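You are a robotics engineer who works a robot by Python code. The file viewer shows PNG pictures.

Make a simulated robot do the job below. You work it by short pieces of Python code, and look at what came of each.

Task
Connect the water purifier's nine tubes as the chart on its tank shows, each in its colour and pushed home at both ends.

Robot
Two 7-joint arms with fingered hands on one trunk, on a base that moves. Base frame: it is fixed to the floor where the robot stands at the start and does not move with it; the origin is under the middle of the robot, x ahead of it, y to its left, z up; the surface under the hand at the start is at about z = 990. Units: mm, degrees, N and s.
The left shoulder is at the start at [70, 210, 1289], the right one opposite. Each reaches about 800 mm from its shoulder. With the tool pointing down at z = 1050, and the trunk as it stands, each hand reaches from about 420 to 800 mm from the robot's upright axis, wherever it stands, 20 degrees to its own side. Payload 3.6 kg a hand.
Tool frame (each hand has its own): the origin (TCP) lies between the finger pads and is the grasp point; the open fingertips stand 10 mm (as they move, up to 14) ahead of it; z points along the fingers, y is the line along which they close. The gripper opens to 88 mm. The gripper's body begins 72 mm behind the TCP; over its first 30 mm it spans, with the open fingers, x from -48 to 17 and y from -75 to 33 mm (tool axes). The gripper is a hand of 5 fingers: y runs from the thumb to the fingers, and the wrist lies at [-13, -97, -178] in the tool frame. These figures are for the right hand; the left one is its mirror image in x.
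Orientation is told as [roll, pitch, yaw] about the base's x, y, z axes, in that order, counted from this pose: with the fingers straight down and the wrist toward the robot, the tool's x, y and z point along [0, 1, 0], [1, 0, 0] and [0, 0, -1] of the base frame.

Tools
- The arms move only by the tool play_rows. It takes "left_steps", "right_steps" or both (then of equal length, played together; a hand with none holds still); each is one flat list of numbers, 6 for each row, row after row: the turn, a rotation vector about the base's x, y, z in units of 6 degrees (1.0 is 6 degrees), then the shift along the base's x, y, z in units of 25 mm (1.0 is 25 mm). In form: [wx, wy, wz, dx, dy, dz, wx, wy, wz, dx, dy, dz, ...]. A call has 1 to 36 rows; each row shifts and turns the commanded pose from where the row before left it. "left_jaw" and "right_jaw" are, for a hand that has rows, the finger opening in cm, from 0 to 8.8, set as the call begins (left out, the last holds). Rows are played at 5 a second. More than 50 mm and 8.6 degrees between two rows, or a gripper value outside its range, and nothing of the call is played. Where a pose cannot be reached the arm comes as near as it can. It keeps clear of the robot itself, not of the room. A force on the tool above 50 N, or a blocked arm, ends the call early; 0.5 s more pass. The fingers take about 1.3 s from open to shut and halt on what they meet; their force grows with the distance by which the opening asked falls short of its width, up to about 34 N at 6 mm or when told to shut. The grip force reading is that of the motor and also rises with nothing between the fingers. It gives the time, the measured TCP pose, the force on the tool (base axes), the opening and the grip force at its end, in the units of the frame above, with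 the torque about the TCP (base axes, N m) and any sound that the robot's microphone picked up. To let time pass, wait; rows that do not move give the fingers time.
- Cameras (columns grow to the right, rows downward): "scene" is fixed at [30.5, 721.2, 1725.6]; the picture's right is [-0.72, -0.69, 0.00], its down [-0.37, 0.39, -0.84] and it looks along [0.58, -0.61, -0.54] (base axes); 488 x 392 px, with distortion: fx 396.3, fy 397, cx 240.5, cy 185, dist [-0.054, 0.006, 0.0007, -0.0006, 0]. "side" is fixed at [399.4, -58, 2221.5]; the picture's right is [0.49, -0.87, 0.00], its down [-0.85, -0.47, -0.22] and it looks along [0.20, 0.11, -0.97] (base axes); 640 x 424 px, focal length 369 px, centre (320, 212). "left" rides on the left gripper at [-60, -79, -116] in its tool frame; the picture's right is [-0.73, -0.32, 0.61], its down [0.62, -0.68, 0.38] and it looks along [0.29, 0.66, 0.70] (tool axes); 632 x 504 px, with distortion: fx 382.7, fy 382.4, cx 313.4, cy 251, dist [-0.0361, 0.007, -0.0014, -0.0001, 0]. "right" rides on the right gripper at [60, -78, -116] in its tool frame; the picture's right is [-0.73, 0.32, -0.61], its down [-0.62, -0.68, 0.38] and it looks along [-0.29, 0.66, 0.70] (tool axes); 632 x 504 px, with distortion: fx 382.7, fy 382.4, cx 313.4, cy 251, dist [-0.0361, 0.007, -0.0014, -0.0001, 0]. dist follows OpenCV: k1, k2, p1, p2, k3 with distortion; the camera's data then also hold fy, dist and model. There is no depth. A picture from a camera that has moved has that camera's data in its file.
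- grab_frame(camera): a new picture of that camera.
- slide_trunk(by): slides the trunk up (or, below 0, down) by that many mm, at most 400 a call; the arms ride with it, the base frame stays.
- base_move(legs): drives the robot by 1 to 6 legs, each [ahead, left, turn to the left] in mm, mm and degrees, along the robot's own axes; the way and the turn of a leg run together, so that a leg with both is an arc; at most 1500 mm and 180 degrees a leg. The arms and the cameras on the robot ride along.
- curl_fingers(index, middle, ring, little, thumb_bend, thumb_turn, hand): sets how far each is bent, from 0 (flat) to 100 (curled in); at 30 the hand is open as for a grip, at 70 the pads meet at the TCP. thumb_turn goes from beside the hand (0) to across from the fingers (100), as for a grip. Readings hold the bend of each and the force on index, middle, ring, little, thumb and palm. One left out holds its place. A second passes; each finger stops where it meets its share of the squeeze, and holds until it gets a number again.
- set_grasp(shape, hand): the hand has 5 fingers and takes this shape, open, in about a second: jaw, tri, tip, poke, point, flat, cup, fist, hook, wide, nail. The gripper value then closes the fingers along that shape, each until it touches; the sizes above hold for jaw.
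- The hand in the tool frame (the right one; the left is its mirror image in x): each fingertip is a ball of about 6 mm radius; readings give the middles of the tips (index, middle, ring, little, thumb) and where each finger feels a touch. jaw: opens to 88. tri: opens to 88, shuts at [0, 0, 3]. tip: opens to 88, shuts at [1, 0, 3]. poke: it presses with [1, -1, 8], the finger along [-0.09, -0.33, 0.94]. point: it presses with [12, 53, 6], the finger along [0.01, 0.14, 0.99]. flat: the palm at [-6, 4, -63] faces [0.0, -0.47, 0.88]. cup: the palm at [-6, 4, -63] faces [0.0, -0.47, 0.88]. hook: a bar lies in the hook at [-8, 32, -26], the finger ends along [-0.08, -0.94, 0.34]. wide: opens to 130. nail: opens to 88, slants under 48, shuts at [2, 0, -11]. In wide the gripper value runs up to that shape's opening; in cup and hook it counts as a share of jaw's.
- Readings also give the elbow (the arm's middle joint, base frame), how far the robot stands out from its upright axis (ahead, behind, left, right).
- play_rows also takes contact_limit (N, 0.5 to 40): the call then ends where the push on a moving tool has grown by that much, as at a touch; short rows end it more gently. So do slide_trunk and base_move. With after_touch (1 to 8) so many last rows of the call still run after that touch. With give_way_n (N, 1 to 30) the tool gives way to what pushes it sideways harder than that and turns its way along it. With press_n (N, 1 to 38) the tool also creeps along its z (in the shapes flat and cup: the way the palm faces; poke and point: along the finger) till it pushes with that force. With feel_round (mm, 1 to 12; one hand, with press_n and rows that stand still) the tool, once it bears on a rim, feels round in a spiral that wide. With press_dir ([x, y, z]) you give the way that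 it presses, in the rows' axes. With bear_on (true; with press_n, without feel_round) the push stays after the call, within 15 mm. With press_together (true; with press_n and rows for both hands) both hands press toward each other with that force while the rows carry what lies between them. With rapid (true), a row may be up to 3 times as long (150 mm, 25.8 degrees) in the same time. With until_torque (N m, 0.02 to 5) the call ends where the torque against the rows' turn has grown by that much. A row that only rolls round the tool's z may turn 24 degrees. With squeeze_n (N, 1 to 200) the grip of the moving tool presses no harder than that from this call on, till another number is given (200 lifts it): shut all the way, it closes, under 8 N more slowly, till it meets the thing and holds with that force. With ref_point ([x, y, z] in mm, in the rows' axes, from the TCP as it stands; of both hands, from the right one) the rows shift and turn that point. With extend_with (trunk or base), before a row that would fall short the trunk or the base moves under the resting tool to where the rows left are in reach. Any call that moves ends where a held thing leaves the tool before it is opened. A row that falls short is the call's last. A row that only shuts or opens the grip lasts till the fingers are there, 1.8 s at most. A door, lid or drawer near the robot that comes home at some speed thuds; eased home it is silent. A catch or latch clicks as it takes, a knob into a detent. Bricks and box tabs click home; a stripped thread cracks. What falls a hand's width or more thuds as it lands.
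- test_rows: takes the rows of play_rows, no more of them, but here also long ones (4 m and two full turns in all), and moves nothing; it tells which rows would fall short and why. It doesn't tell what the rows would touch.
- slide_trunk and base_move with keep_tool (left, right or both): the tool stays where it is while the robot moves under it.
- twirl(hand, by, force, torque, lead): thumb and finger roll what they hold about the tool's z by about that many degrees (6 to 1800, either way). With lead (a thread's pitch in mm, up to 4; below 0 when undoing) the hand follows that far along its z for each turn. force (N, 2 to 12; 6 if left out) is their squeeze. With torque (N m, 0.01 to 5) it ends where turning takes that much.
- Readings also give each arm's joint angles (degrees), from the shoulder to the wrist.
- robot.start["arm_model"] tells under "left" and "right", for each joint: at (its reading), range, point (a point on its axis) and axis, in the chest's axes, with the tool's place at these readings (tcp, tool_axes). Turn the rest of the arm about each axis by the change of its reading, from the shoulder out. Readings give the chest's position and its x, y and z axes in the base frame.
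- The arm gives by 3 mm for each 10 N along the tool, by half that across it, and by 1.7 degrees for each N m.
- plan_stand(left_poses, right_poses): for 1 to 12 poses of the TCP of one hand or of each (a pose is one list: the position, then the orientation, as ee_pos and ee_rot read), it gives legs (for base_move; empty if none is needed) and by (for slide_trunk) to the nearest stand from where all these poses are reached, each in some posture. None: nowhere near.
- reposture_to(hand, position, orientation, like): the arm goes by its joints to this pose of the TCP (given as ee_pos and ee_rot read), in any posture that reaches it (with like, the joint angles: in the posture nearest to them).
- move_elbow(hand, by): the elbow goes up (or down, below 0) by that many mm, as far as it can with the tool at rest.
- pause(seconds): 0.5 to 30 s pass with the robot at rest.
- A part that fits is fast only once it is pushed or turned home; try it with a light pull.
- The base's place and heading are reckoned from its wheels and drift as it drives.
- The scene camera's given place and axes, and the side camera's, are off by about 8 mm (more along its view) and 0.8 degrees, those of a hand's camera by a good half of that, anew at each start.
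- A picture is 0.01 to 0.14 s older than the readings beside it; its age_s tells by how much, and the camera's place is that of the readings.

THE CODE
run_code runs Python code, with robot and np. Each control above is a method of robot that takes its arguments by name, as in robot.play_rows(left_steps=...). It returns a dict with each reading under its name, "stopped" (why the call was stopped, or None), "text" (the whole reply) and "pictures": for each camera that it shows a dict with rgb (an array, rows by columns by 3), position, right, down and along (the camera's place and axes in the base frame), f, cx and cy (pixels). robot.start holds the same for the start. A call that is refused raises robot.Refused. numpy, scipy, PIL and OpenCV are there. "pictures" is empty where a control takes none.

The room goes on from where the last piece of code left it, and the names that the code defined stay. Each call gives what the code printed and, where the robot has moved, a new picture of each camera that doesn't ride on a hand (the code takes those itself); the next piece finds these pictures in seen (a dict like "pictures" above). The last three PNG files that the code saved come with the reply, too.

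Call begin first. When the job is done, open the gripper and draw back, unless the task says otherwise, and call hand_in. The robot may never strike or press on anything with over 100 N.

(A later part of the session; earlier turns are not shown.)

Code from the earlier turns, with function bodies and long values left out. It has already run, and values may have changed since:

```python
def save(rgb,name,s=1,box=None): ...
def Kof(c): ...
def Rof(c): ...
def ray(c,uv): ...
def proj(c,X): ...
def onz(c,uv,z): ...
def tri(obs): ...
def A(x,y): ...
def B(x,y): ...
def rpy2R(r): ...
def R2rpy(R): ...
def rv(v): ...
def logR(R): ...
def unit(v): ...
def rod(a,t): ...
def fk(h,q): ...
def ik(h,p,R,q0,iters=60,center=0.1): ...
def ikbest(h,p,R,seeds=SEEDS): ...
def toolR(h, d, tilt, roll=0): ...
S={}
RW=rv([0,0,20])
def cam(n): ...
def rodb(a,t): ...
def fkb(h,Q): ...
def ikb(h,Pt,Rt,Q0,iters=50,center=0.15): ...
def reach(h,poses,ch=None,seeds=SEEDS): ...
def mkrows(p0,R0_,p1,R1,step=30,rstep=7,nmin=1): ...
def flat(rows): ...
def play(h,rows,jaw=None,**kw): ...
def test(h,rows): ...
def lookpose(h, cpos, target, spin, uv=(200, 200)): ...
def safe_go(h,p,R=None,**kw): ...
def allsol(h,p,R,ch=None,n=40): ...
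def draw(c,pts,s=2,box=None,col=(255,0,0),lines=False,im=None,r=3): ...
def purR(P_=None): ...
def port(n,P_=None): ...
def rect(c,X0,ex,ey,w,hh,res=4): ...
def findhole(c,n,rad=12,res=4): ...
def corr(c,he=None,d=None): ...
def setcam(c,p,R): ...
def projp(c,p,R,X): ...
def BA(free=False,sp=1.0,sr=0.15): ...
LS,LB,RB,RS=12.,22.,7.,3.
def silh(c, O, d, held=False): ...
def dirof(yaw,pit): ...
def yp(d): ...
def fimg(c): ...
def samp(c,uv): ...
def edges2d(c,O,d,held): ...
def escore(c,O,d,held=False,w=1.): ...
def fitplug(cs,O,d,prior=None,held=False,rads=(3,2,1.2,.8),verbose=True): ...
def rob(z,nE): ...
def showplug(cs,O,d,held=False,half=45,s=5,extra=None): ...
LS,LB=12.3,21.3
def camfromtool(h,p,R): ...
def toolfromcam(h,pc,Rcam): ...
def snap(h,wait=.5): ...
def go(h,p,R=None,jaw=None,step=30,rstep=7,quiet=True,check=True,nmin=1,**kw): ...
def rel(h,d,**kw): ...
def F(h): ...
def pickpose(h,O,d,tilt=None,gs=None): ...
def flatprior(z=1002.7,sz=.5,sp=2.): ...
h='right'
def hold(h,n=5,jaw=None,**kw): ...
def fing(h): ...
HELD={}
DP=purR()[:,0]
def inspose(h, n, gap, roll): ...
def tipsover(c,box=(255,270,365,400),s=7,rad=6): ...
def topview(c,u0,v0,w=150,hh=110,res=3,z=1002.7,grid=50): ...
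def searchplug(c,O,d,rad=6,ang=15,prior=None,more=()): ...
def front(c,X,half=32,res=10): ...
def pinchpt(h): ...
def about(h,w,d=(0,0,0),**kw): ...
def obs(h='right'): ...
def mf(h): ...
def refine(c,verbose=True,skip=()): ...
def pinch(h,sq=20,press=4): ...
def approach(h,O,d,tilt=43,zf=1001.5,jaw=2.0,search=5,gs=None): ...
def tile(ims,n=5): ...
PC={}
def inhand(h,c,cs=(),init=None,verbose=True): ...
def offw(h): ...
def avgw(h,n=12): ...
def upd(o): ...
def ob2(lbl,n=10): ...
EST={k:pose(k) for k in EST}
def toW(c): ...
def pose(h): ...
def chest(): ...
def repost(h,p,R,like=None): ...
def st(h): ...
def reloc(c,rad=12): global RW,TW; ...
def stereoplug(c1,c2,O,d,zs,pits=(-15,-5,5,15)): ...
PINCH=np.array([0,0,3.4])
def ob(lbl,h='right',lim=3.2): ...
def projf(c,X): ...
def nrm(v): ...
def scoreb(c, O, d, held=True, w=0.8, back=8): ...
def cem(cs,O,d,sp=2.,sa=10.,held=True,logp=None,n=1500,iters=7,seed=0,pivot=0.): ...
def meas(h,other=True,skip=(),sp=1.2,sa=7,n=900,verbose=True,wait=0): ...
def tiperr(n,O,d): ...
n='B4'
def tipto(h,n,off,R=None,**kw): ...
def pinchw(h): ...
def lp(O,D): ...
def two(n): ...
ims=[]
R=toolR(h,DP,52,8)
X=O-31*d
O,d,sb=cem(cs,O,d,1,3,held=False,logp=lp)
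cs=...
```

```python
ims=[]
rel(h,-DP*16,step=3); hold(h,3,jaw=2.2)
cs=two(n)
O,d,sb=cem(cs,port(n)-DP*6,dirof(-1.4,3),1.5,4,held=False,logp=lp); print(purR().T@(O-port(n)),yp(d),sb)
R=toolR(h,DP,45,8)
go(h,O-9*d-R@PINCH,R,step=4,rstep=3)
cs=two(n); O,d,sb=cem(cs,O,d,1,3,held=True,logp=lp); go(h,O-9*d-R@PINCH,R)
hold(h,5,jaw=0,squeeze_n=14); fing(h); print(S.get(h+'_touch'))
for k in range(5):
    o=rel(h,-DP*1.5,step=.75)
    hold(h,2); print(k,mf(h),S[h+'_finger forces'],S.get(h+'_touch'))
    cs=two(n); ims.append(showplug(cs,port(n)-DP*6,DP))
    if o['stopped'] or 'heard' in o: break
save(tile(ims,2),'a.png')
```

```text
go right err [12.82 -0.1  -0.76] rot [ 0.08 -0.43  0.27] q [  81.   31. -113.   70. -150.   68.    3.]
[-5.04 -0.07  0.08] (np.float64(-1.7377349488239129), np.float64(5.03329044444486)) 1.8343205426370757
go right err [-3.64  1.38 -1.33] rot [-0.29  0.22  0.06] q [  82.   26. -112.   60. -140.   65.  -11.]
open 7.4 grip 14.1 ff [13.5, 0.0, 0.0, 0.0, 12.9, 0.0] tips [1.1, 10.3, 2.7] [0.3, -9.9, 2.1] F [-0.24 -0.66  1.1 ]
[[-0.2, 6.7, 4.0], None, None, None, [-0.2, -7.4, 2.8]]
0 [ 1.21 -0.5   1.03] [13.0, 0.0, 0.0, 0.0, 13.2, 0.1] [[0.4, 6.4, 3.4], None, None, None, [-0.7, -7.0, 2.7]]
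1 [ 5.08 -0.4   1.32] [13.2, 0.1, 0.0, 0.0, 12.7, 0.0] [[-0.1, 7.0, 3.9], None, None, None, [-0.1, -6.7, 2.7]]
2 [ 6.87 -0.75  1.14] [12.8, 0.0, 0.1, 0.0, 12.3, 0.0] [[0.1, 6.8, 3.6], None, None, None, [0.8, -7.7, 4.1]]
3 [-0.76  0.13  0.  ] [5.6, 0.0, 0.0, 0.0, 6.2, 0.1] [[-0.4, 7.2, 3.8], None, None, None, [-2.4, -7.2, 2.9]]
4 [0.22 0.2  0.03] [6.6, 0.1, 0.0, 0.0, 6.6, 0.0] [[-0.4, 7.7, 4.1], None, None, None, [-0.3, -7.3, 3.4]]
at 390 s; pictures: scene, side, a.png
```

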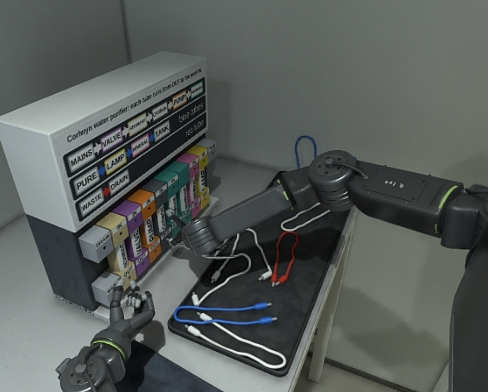

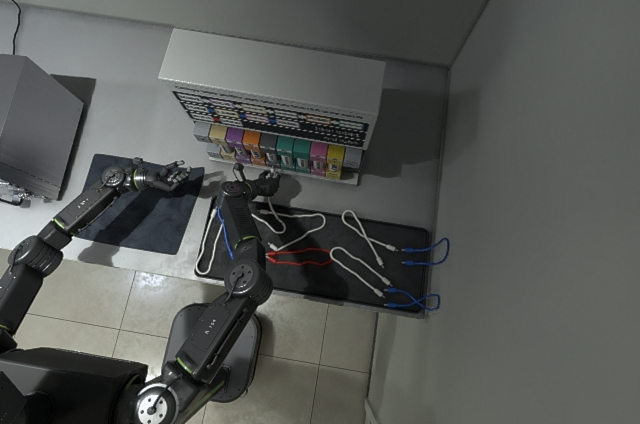

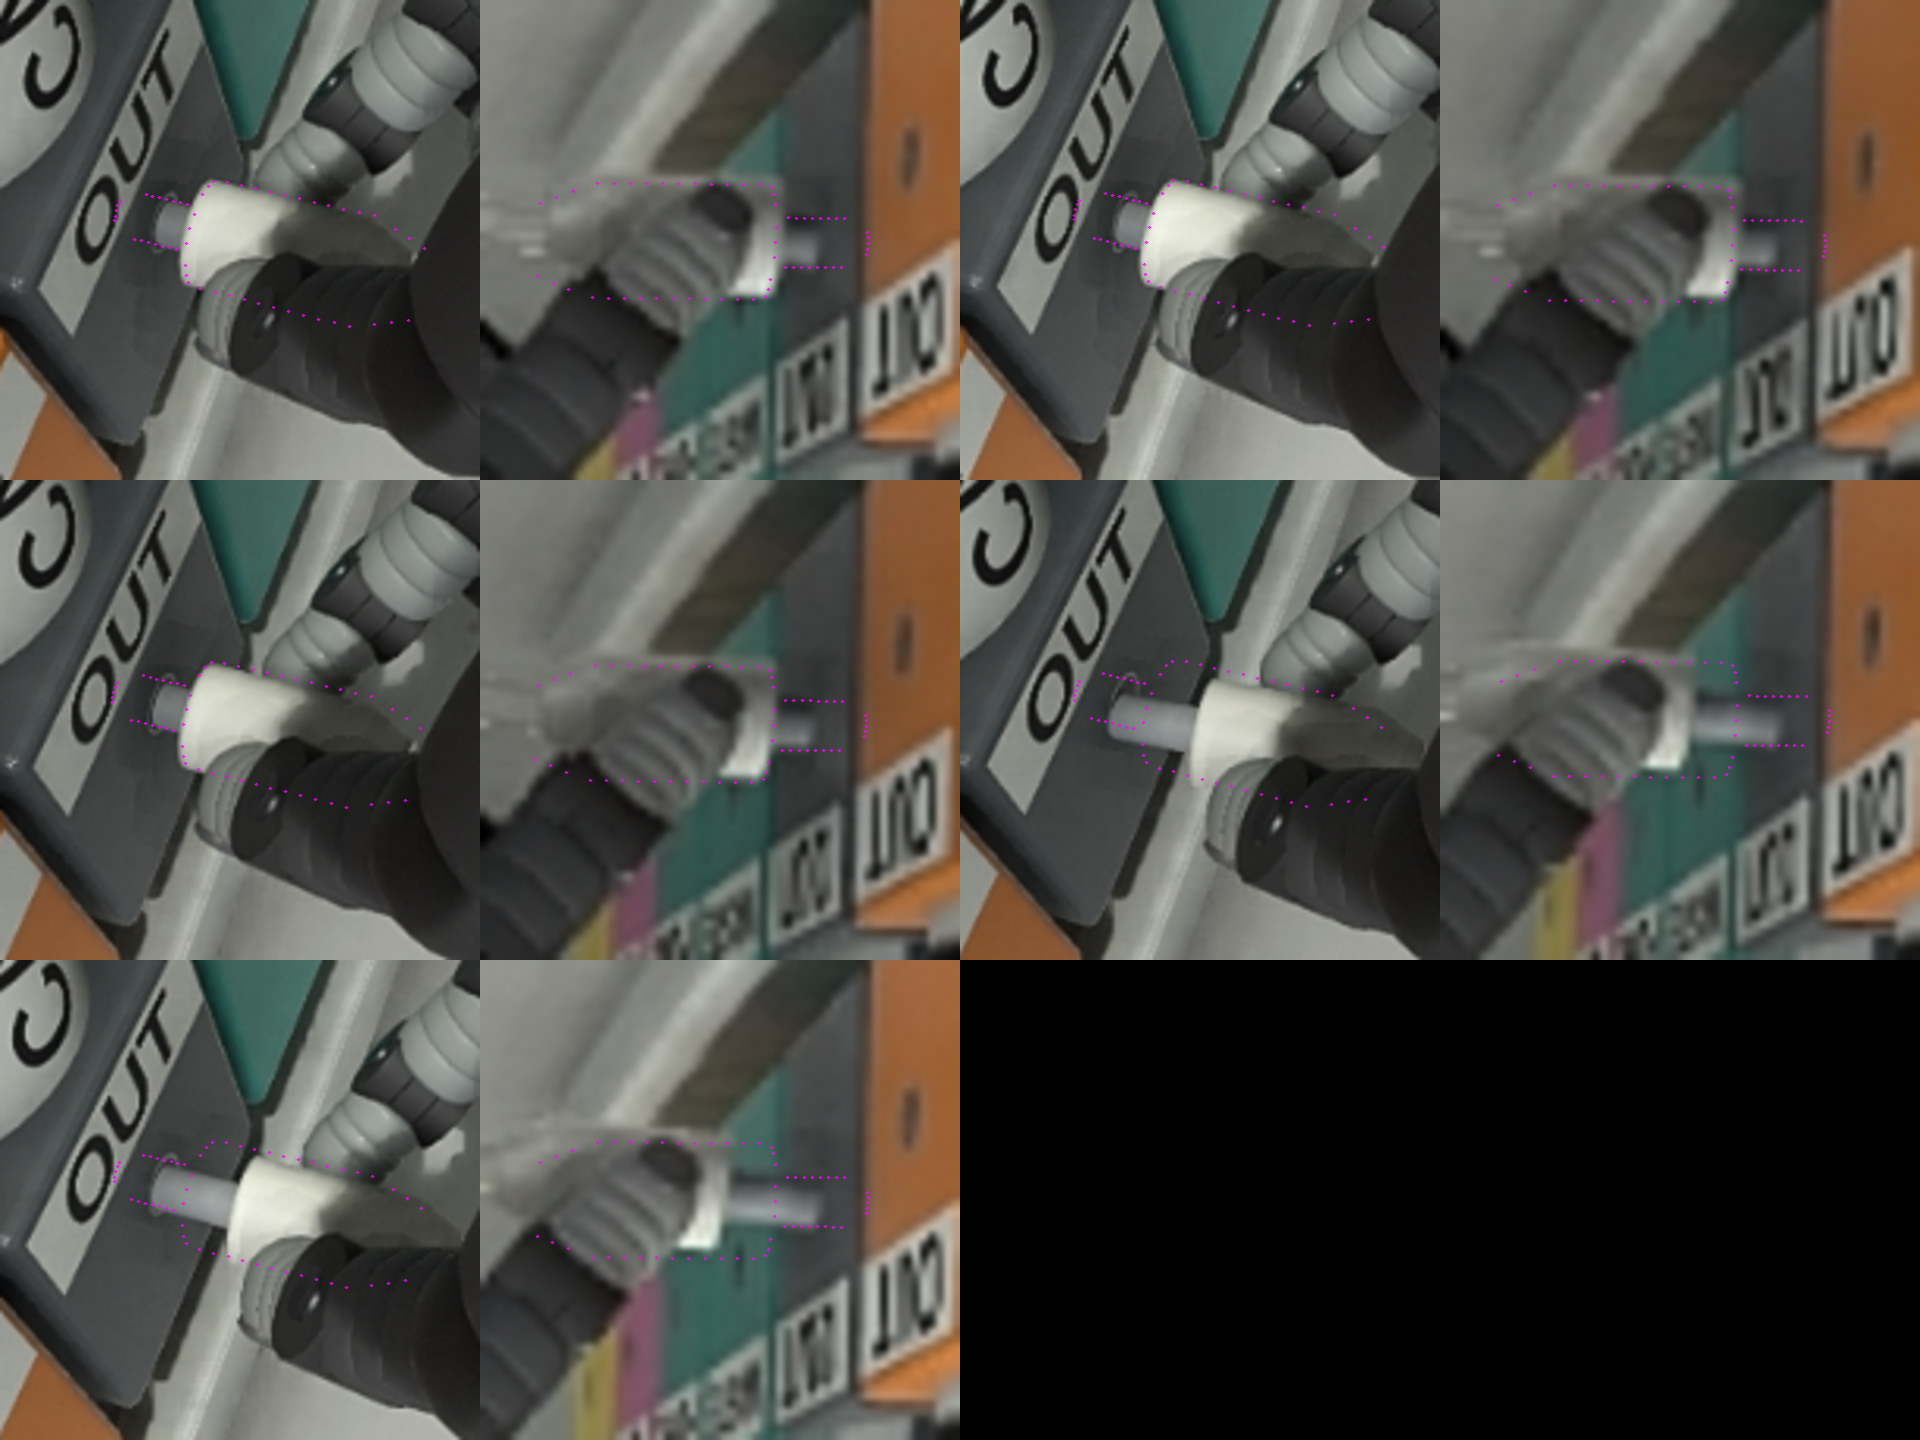

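```python
HELD[h]=(EST[h][1].T@(port(n)-DP*12-EST[h][0]),EST[h][1].T@DP)
hold(h,3,jaw=0,squeeze_n=24); fing(h)
O,d,cs=meas(h,skip=[n]); print('err',tiperr(n,O,d),'O',purR().T@(O-port(n)))
save(showplug(cs,O,d,True,extra=[port(n)]),'a.png')
```

```text
open 8.4 grip 10.8 ff [9.7, 0.0, 0.0, 0.0, 9.0, 0.0] tips [1.9, 9.3, 3.0] [0.5, -9.7, 1.5] F [-0.27 -0.75  0.  ]
  t391 tip [ 753.05   21.17 1060.04] yaw,pit [0.  5.8] tilt 39.3 side -2.2 s 9.6 out 3.2 score 1.87 ff 9.7 9.0 F [-0.27 -0.75  0.  ]
err [ 0.39  0.84 -0.52] O [-11.84   0.53  -1.77]
at 391 s; pictures: scene, side, a.png
```

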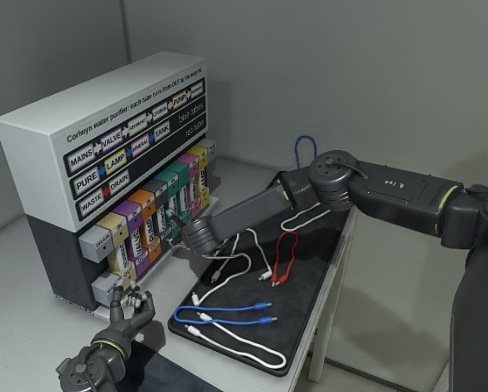

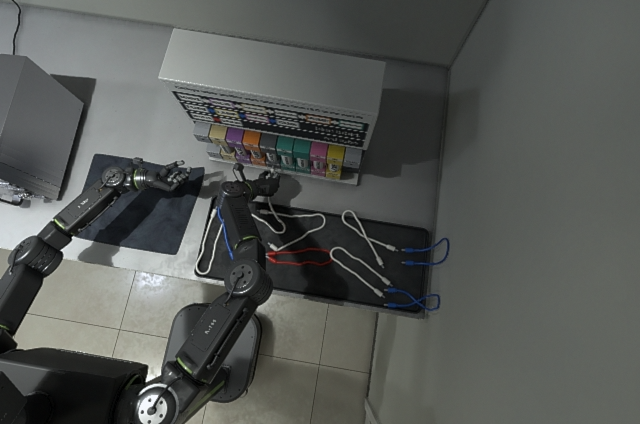

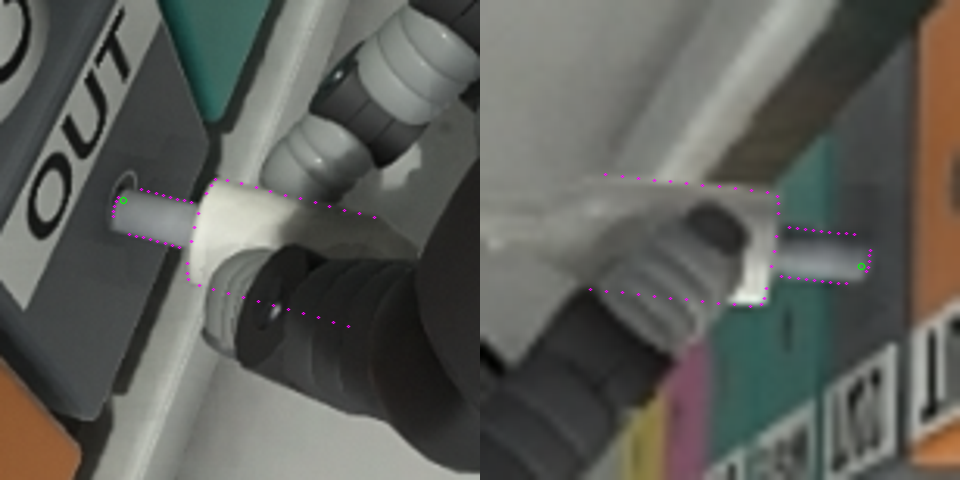

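```python
def rows_d(ds): return [list(np.r_[0,0,0,RW@np.array(x,float)/25]) for x in ds]
o=play(h,rows_d([[0,-.8,.8],[1,0,.4],[1.5,0,.4],[1.5,0,.3],[1.5,0,0],[1.5,0,0],[1.5,0,0]]))
print(F(h),S[h+'_finger forces'],S.get(h+'_touch'))
cs=two(n); a1=showplug(cs,port(n)-DP*6,DP)
hold(h,3,jaw=2.2)
R=toolR(h,DP,45,8)
cs=two(n); go(h,port(n)-DP*42+[0,0,4]-R@PINCH,R,step=6)
cs=two(n)
O,d,sb=cem(cs,port(n)-DP*5,dirof(-1.4,3),1.5,4,held=False,logp=lp); print(purR().T@(O-port(n)),yp(d),sb)
save(np.hstack([a1,showplug(cs,O,d)]),'a.png')
```

```text
[-3.12 -1.85  6.1 ] [0.0, 0.1, 0.0, 0.1, 0.1, 0.0] None
[-7.54 -0.56 -1.5 ] (np.float64(1.652597782576948), np.float64(6.975550918302154)) 1.834167242734594
at 398 s; pictures: scene, side, a.png
```

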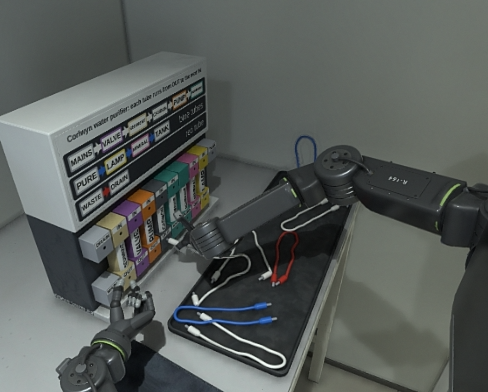

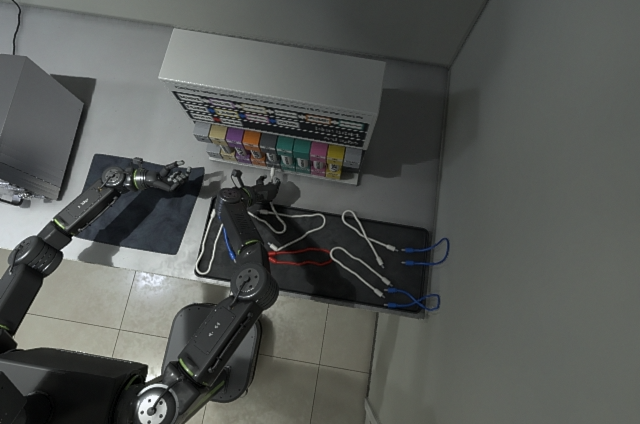

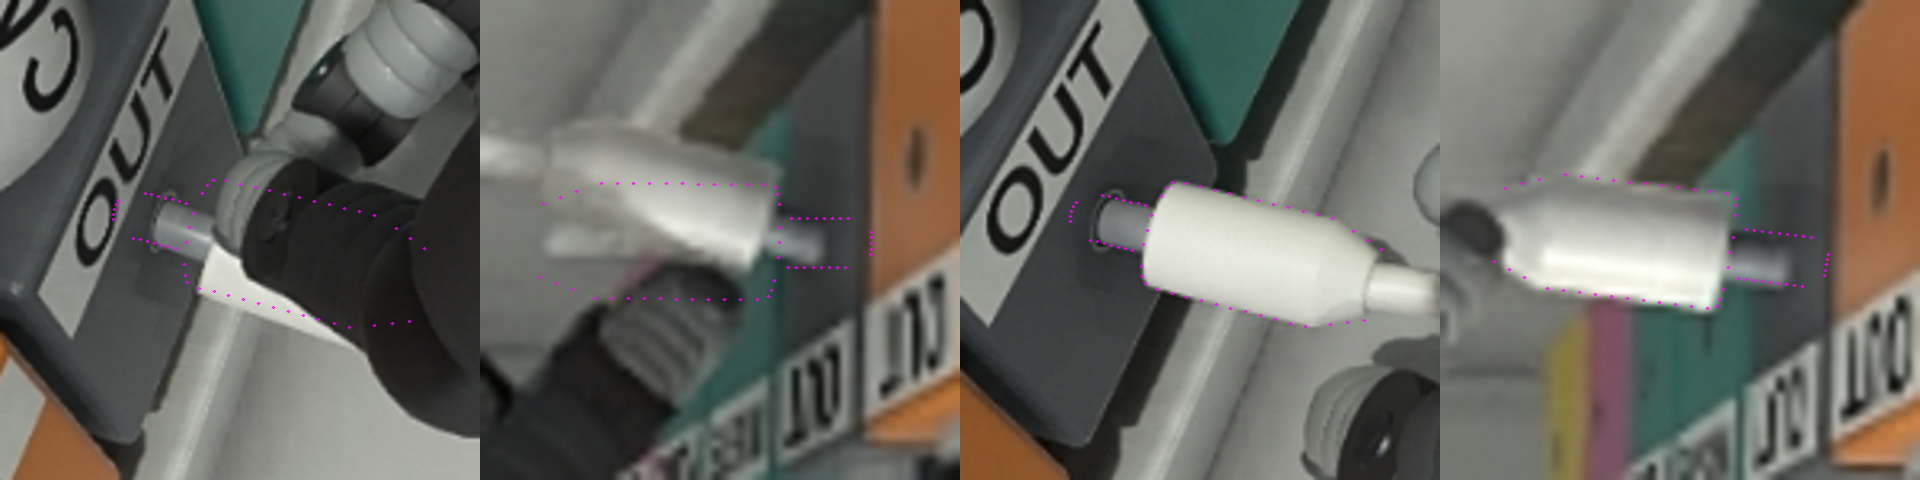

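```python
ims=[]
PINCH=np.array([0.5,0,3.0])
go(h,O-15*d+[0,0,-1]-R@PINCH,R,step=5)
cs=two(n); O,d,sb=cem(cs,O,d,1,3,held=True,logp=lp); go(h,O-15*d+[0,0,-1]-R@PINCH,R)
hold(h,5,jaw=0,squeeze_n=14); fing(h); print(S.get(h+'_touch'))
LS0=LS
def gapm(n,O,d):
    cs=two(n); O,d,sb=cem(cs,O,d,1,3,held=True,logp=lp,n=600,iters=6)
    c=cs[0]; Ot=c['tR'].T@(O-c['tp']); dt=c['tR'].T@d; HELD[h]=(Ot,dt); t=S.get(h+'_touch'); PC[h]=np.mean([c['tips'][0],c['tips'][4]]+([t[0],t[4]] if t and t[0] and t[4] else []),0)
    print('   O',purR().T@(O-port(n)),np.round(yp(d),1),'s %.1f out %.1f'%((Ot-PC[h])@dt,offw(h)),'F',mf(h),S[h+'_finger forces'][0],S[h+'_finger forces'][4]); ims.append(showplug(cs,O,d,True)); return O,d
O,d=gapm(n,O,d)
play(h,rows_d([[0,.3,1],[0,.3,1],[0,0,.8],[0,0,0],[0,0,0]])); O,d=gapm(n,O,d)
for k in range(5):
    o=play(h,rows_d([[.7,0,0],[.7,0,0],[0,0,0],[0,0,0]])); O,d=gapm(n,O,d)
    if abs(offw(h))>3: break
save(tile(ims,2),'a.png')
```

```text
open 3.7 grip 5.8 ff [4.7, 0.0, 0.1, 0.0, 4.9, 0.0] tips [1.0, 5.0, 3.6] [-0.9, -10.0, 1.7] F [ 1.   -0.47  0.5 ]
[[1.9, 4.3, 0.5], None, None, None, [2.5, -7.4, -0.8]]
   O [-6.76 -0.87 -0.04] [6.6 5.3] s 15.2 out -3.5 F [-0.13  0.09  0.08] 4.7 4.9
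   O [-6.95 -0.67  1.17] [ 5.6 -3.7] s 15.3 out -4.8 F [-0.49  0.03 -2.77] 13.1 11.2
   O [-6.97 -0.65  1.38] [ 4.9 -3.9] s 15.1 out -4.8 F [-1.13 -0.7  -1.91] 13.7 11.6
at 405 s; pictures: scene, side, a.png
```

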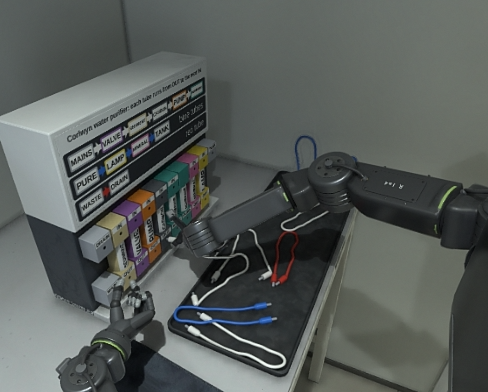

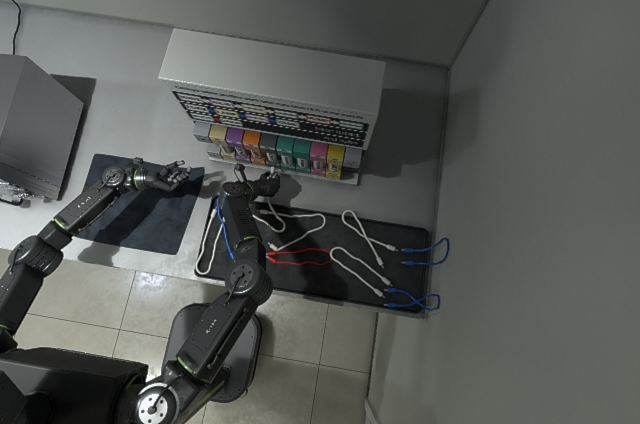

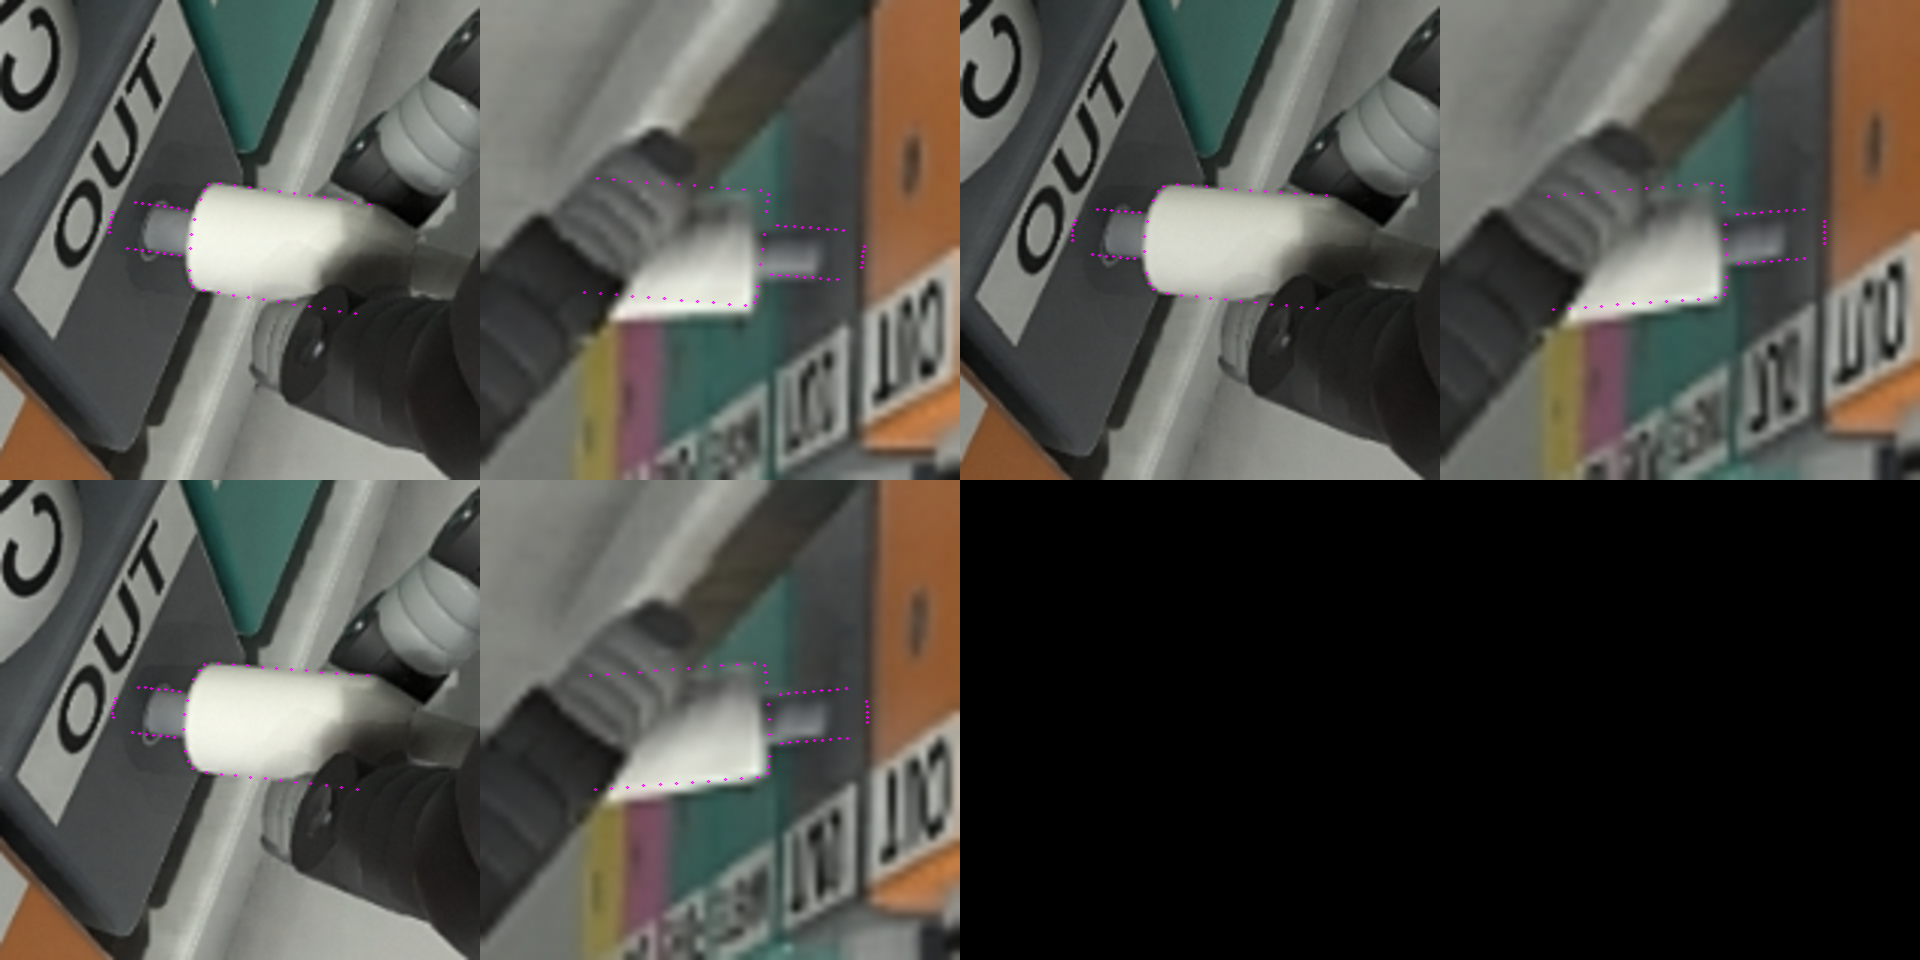

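```python
ims=[]
play(h,rows_d([[0,.8,-1.2],[0,.8,-1.2],[0,.6,-1],[0,0,0],[0,0,0]])); O,d=gapm(n,O,d)
for k in range(5):
    o=play(h,rows_d([[1,0,0],[1,0,0],[0,0,0],[0,0,0]])); O,d=gapm(n,O,d)
    if S[h+'_finger forces'][4]<1: break
save(tile(ims,2),'a.png')
```

```text
O [-7.02 -0.51  0.89] [4.4 0.8] s 16.1 out -5.1 F [-2.45 -1.33 -0.17] 12.4 10.9
   O [-6.9  -0.42  0.87] [ 2.4 -1.1] s 15.6 out -6.0 F [-4.44 -1.79  0.3 ] 12.6 10.8
   O [-6.87 -0.34  1.01] [ 1.9 -2.2] s 14.7 out -6.2 F [-6.99 -1.52 -0.24] 13.4 10.9
   O [-6.03 -0.27  1.22] [3.7 2.5] s 14.5 out -5.6 F [-10.62  -2.42   0.24] 14.6 11.0
   O [-5.95 -0.35  1.03] [4.2 2.7] s 14.2 out -5.2 F [-11.56  -1.96   0.1 ] 14.5 11.0
   O [-6.05 -0.51  1.16] [3.7 1.4] s 13.3 out -5.8 F [-14.54  -1.56   0.2 ] 14.2 11.1
at 410 s; pictures: scene, side, a.png
```

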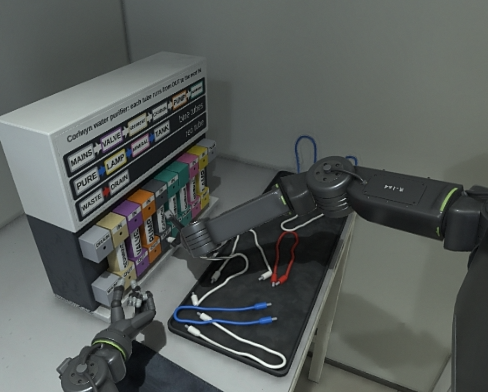

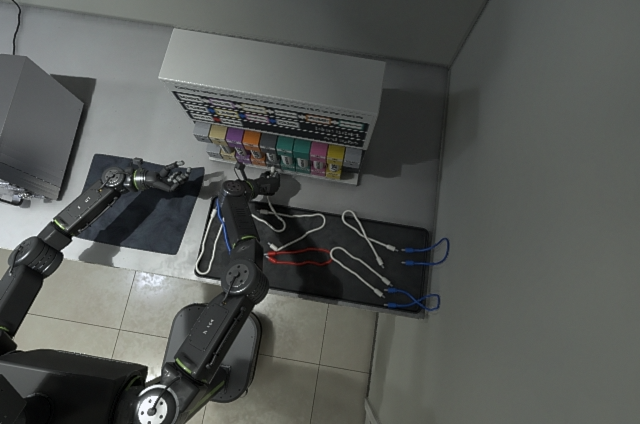

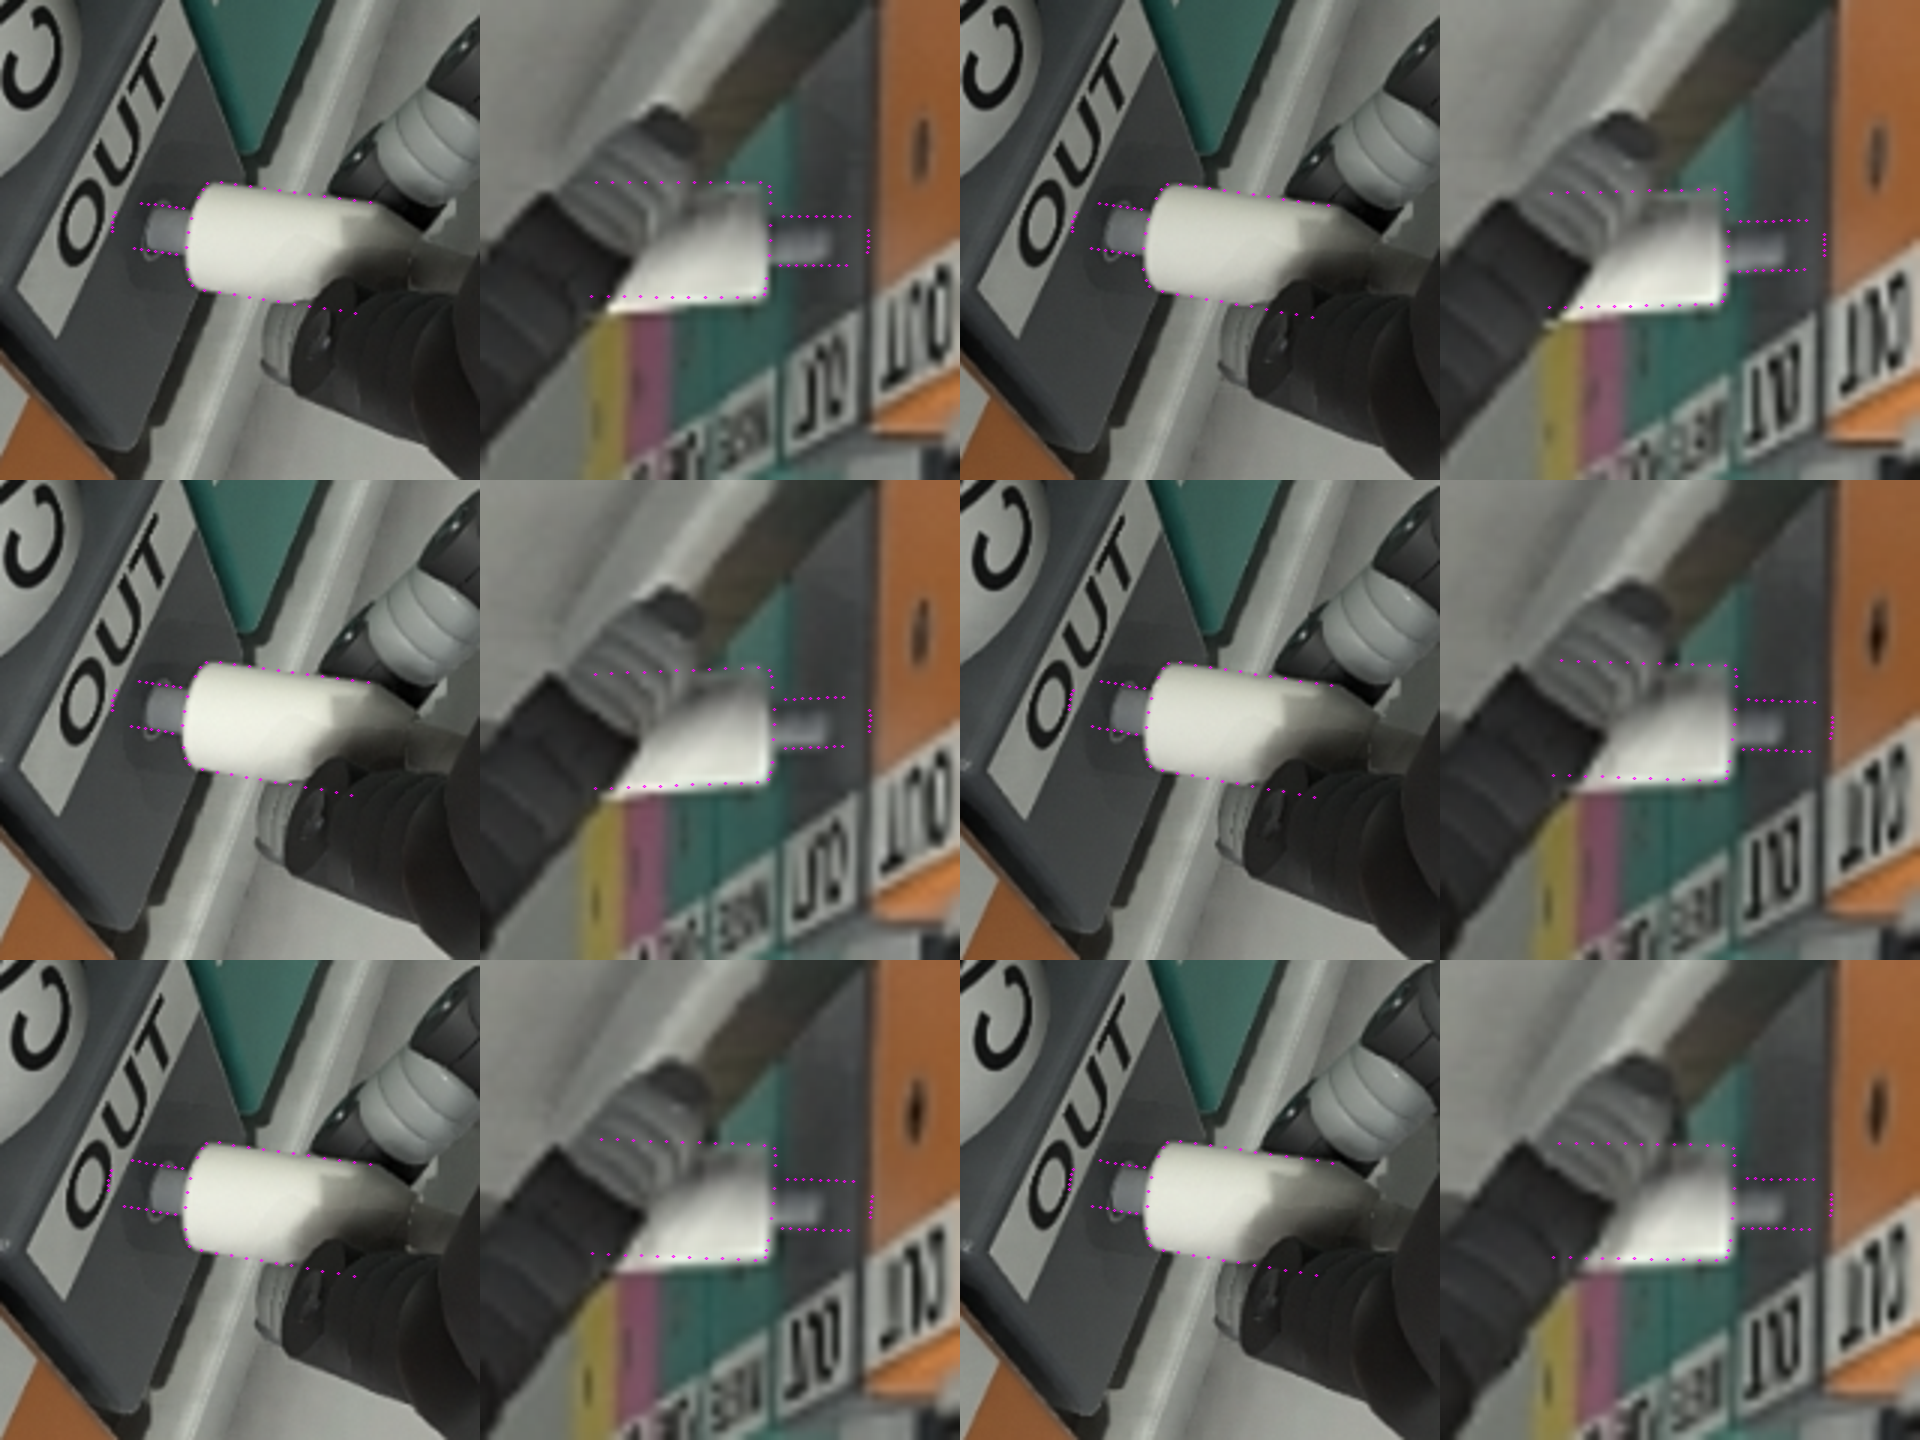

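```python
def scoreb(c,O,d,held=True,w=.8,vis=None):
    v=nrm(O-c['position']); n=nrm(np.cross(v,d)); m=np.cross(d,n); m*=-np.sign((m*v).sum(1))[:,None]
    vd=(v*d).sum(1); sm=np.where(vd<0,-1.,1.); k=np.abs(vd)/np.sqrt(1-vd**2); one=np.ones(len(O))
    s1=(LS-2.5) if vis is None else vis-.7
    s0=np.minimum(1.0+np.where(vd<0,0,k*6.3),s1)
    P_=[];N_=[];Wt=[]
    for sg in(1,-1):
        for s in ([-1,-3,-5,-8,-11,-14,-17,-20] ): P_.append([s*one,sg*RB*one,0*one]);N_.append([0,sg,0]);Wt.append(1. if (s>-6 or not held) else .5)
        if s1>1:
            for f in np.linspace(0,1,5 if vis is None else 2): P_.append([s0+(s1-s0)*f,sg*RS*one,0*one]);N_.append([0,sg,0]);Wt.append(1.)
        if not held:
            for s in (-24,-27): P_.append([s*one,sg*(RB+(s+LB)*3/8)*one,0*one]);N_.append([-.35,sg,0]);Wt.append(1.)
    for a in [-70,-55,-40,40,55,70]:
        t=np.radians(a); P_.append([0*one,RB*np.sin(t)*one,sm*RB*np.cos(t)]);N_.append([1,0,0]);Wt.append(1.)
    if vis is None:
      for a in [-60,-30,0,30,60]:
        t=np.radians(a); P_.append([LS*one,2*np.sin(t)*one,sm*2*np.cos(t)]);N_.append([1,.6*np.sin(t),0]);Wt.append(1.6)
    P_=np.array(P_).transpose(2,0,1); Bm=np.stack([d,n,m],1); X=O[:,None]+P_@Bm; Nn=np.array(N_,float)[None]@Bm
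    a=projf(c,X); nn=nrm(projf(c,X+.1*Nn)-a); g=np.linalg.norm(samp(c,a+w*nn)-samp(c,a-w*nn),axis=-1)
    Wt=np.array(Wt); return (np.log1p(g/6)*Wt).sum(1)/Wt.sum()
def cem(cs,O,d,sp=2.,sa=10.,held=True,logp=None,n=1500,iters=7,seed=0,pivot=0.,vis=None):
    rng=np.random.default_rng(seed); d=unit(d); e1=unit(np.cross(d,[0.01,0.02,1.])); e2=np.cross(e1,d); O=np.array(O,float)
    sg=np.r_[np.ones(3)*sp,sa,sa]; X=rng.normal(size=(n*3,5))*sg
    def un(X):
        D=nrm(d+np.radians(X[:,3:4])*e1+np.radians(X[:,4:5])*e2); return O-pivot*d+X[:,:3]+pivot*D,D
    for it in range(iters):
        Ob,Db=un(X); w=[2.,1.6,1.3,1.,.8,.7,.7,.7,.7,.7][it]
        s=sum(scoreb(c,Ob,Db,held,w,vis) for c in cs)/len(cs)
        if logp: s=s+logp(Ob,Db)
        E=X[np.argsort(-s)[:60]]; best=X[s.argmax()]; sb=s.max()
        X=E[rng.integers(0,60,n)]+rng.multivariate_normal(np.zeros(5),np.cov(E.T)*.25+np.diag((sg*.04)**2),n); X[0]=best
    Ob,Db=un(best[None]); return Ob[0],Db[0],sb
def gapm(n,O,d,held=True):
    cs=two(n); O,d,sb=cem(cs,O,d,1.2,4,held=held,n=700,iters=7,vis=max(0,(port(n)-O)@DP))
    c=cs[0]; Ot=c['tR'].T@(O-c['tp']); dt=c['tR'].T@d; HELD[h]=(Ot,dt); t=S.get(h+'_touch'); PC[h]=np.mean([c['tips'][0],c['tips'][4]],0)
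    print('   O',purR().T@(O-port(n)),np.round(yp(purR().T@d),1),'s %.1f out %.1f'%((Ot-PC[h])@dt,offw(h)),'F',mf(h),S[h+'_finger forces'][0],S[h+'_finger forces'][4],t); ims.append(showplug(cs,O,d,True)); return O,d
ims=[]
O,d=gapm(n,O,d)
for dv in ([0,1.5,-1.5],[0,1.5,-1.5],[0,0,-2],[0,2,0],[1,-1.5,1.5]):
    o=play(h,rows_d([np.array(dv)/2]*2+[[0,0,0]]*2)); O,d=gapm(n,O,d)
    if S[h+'_finger forces'][4]<1: break
save(tile(ims,2),'a.png')
```

```text
O [-6.34 -0.55  0.79] [ 2.5 -6.8] s 10.5 out -9.8 F [-14.54  -1.56   0.2 ] 14.2 11.1 [[3.0, 3.9, -2.3], None, None, None, [-0.5, -6.1, -5.5]]
   O [-6.29 -0.18  1.03] [ 1.1 -5.8] s 9.2 out -11.0 F [-13.53  -2.53  -0.31] 14.2 10.9 [[2.9, 3.6, -3.5], None, None, None, [-0.4, -6.2, -7.0]]
   O [-5.04  0.08  0.34] [-2.8 -5.4] s 9.4 out -11.5 F [-11.02  -3.16  -0.22] 14.8 10.7 [[3.0, 5.1, -3.0], None, None, None, [-1.2, -5.0, -7.6]]
   O [-4.66  0.24  0.39] [-2.3 -3.2] s 9.4 out -12.2 F [-10.08  -2.53  -0.25] 13.7 10.6 [[3.5, 4.2, -3.5], None, None, None, [0.5, -5.5, -7.3]]
   O [-4.56  0.41  0.19] [-4.1 -2.5] s 9.8 out -12.6 F [-7.19 -4.15 -0.19] 14.6 10.5 [[3.6, 3.7, -4.0], None, None, None, [-0.4, -4.2, -5.9]]
   O [-4.44  0.41  0.24] [-3.1 -3.1] s 9.6 out -12.4 F [-9.18 -3.23  0.37] 14.9 11.0 [[2.8, 3.9, -3.8], None, None, None, [-0.8, -4.9, -5.9]]
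at 415 s; pictures: scene, side, a.png
```

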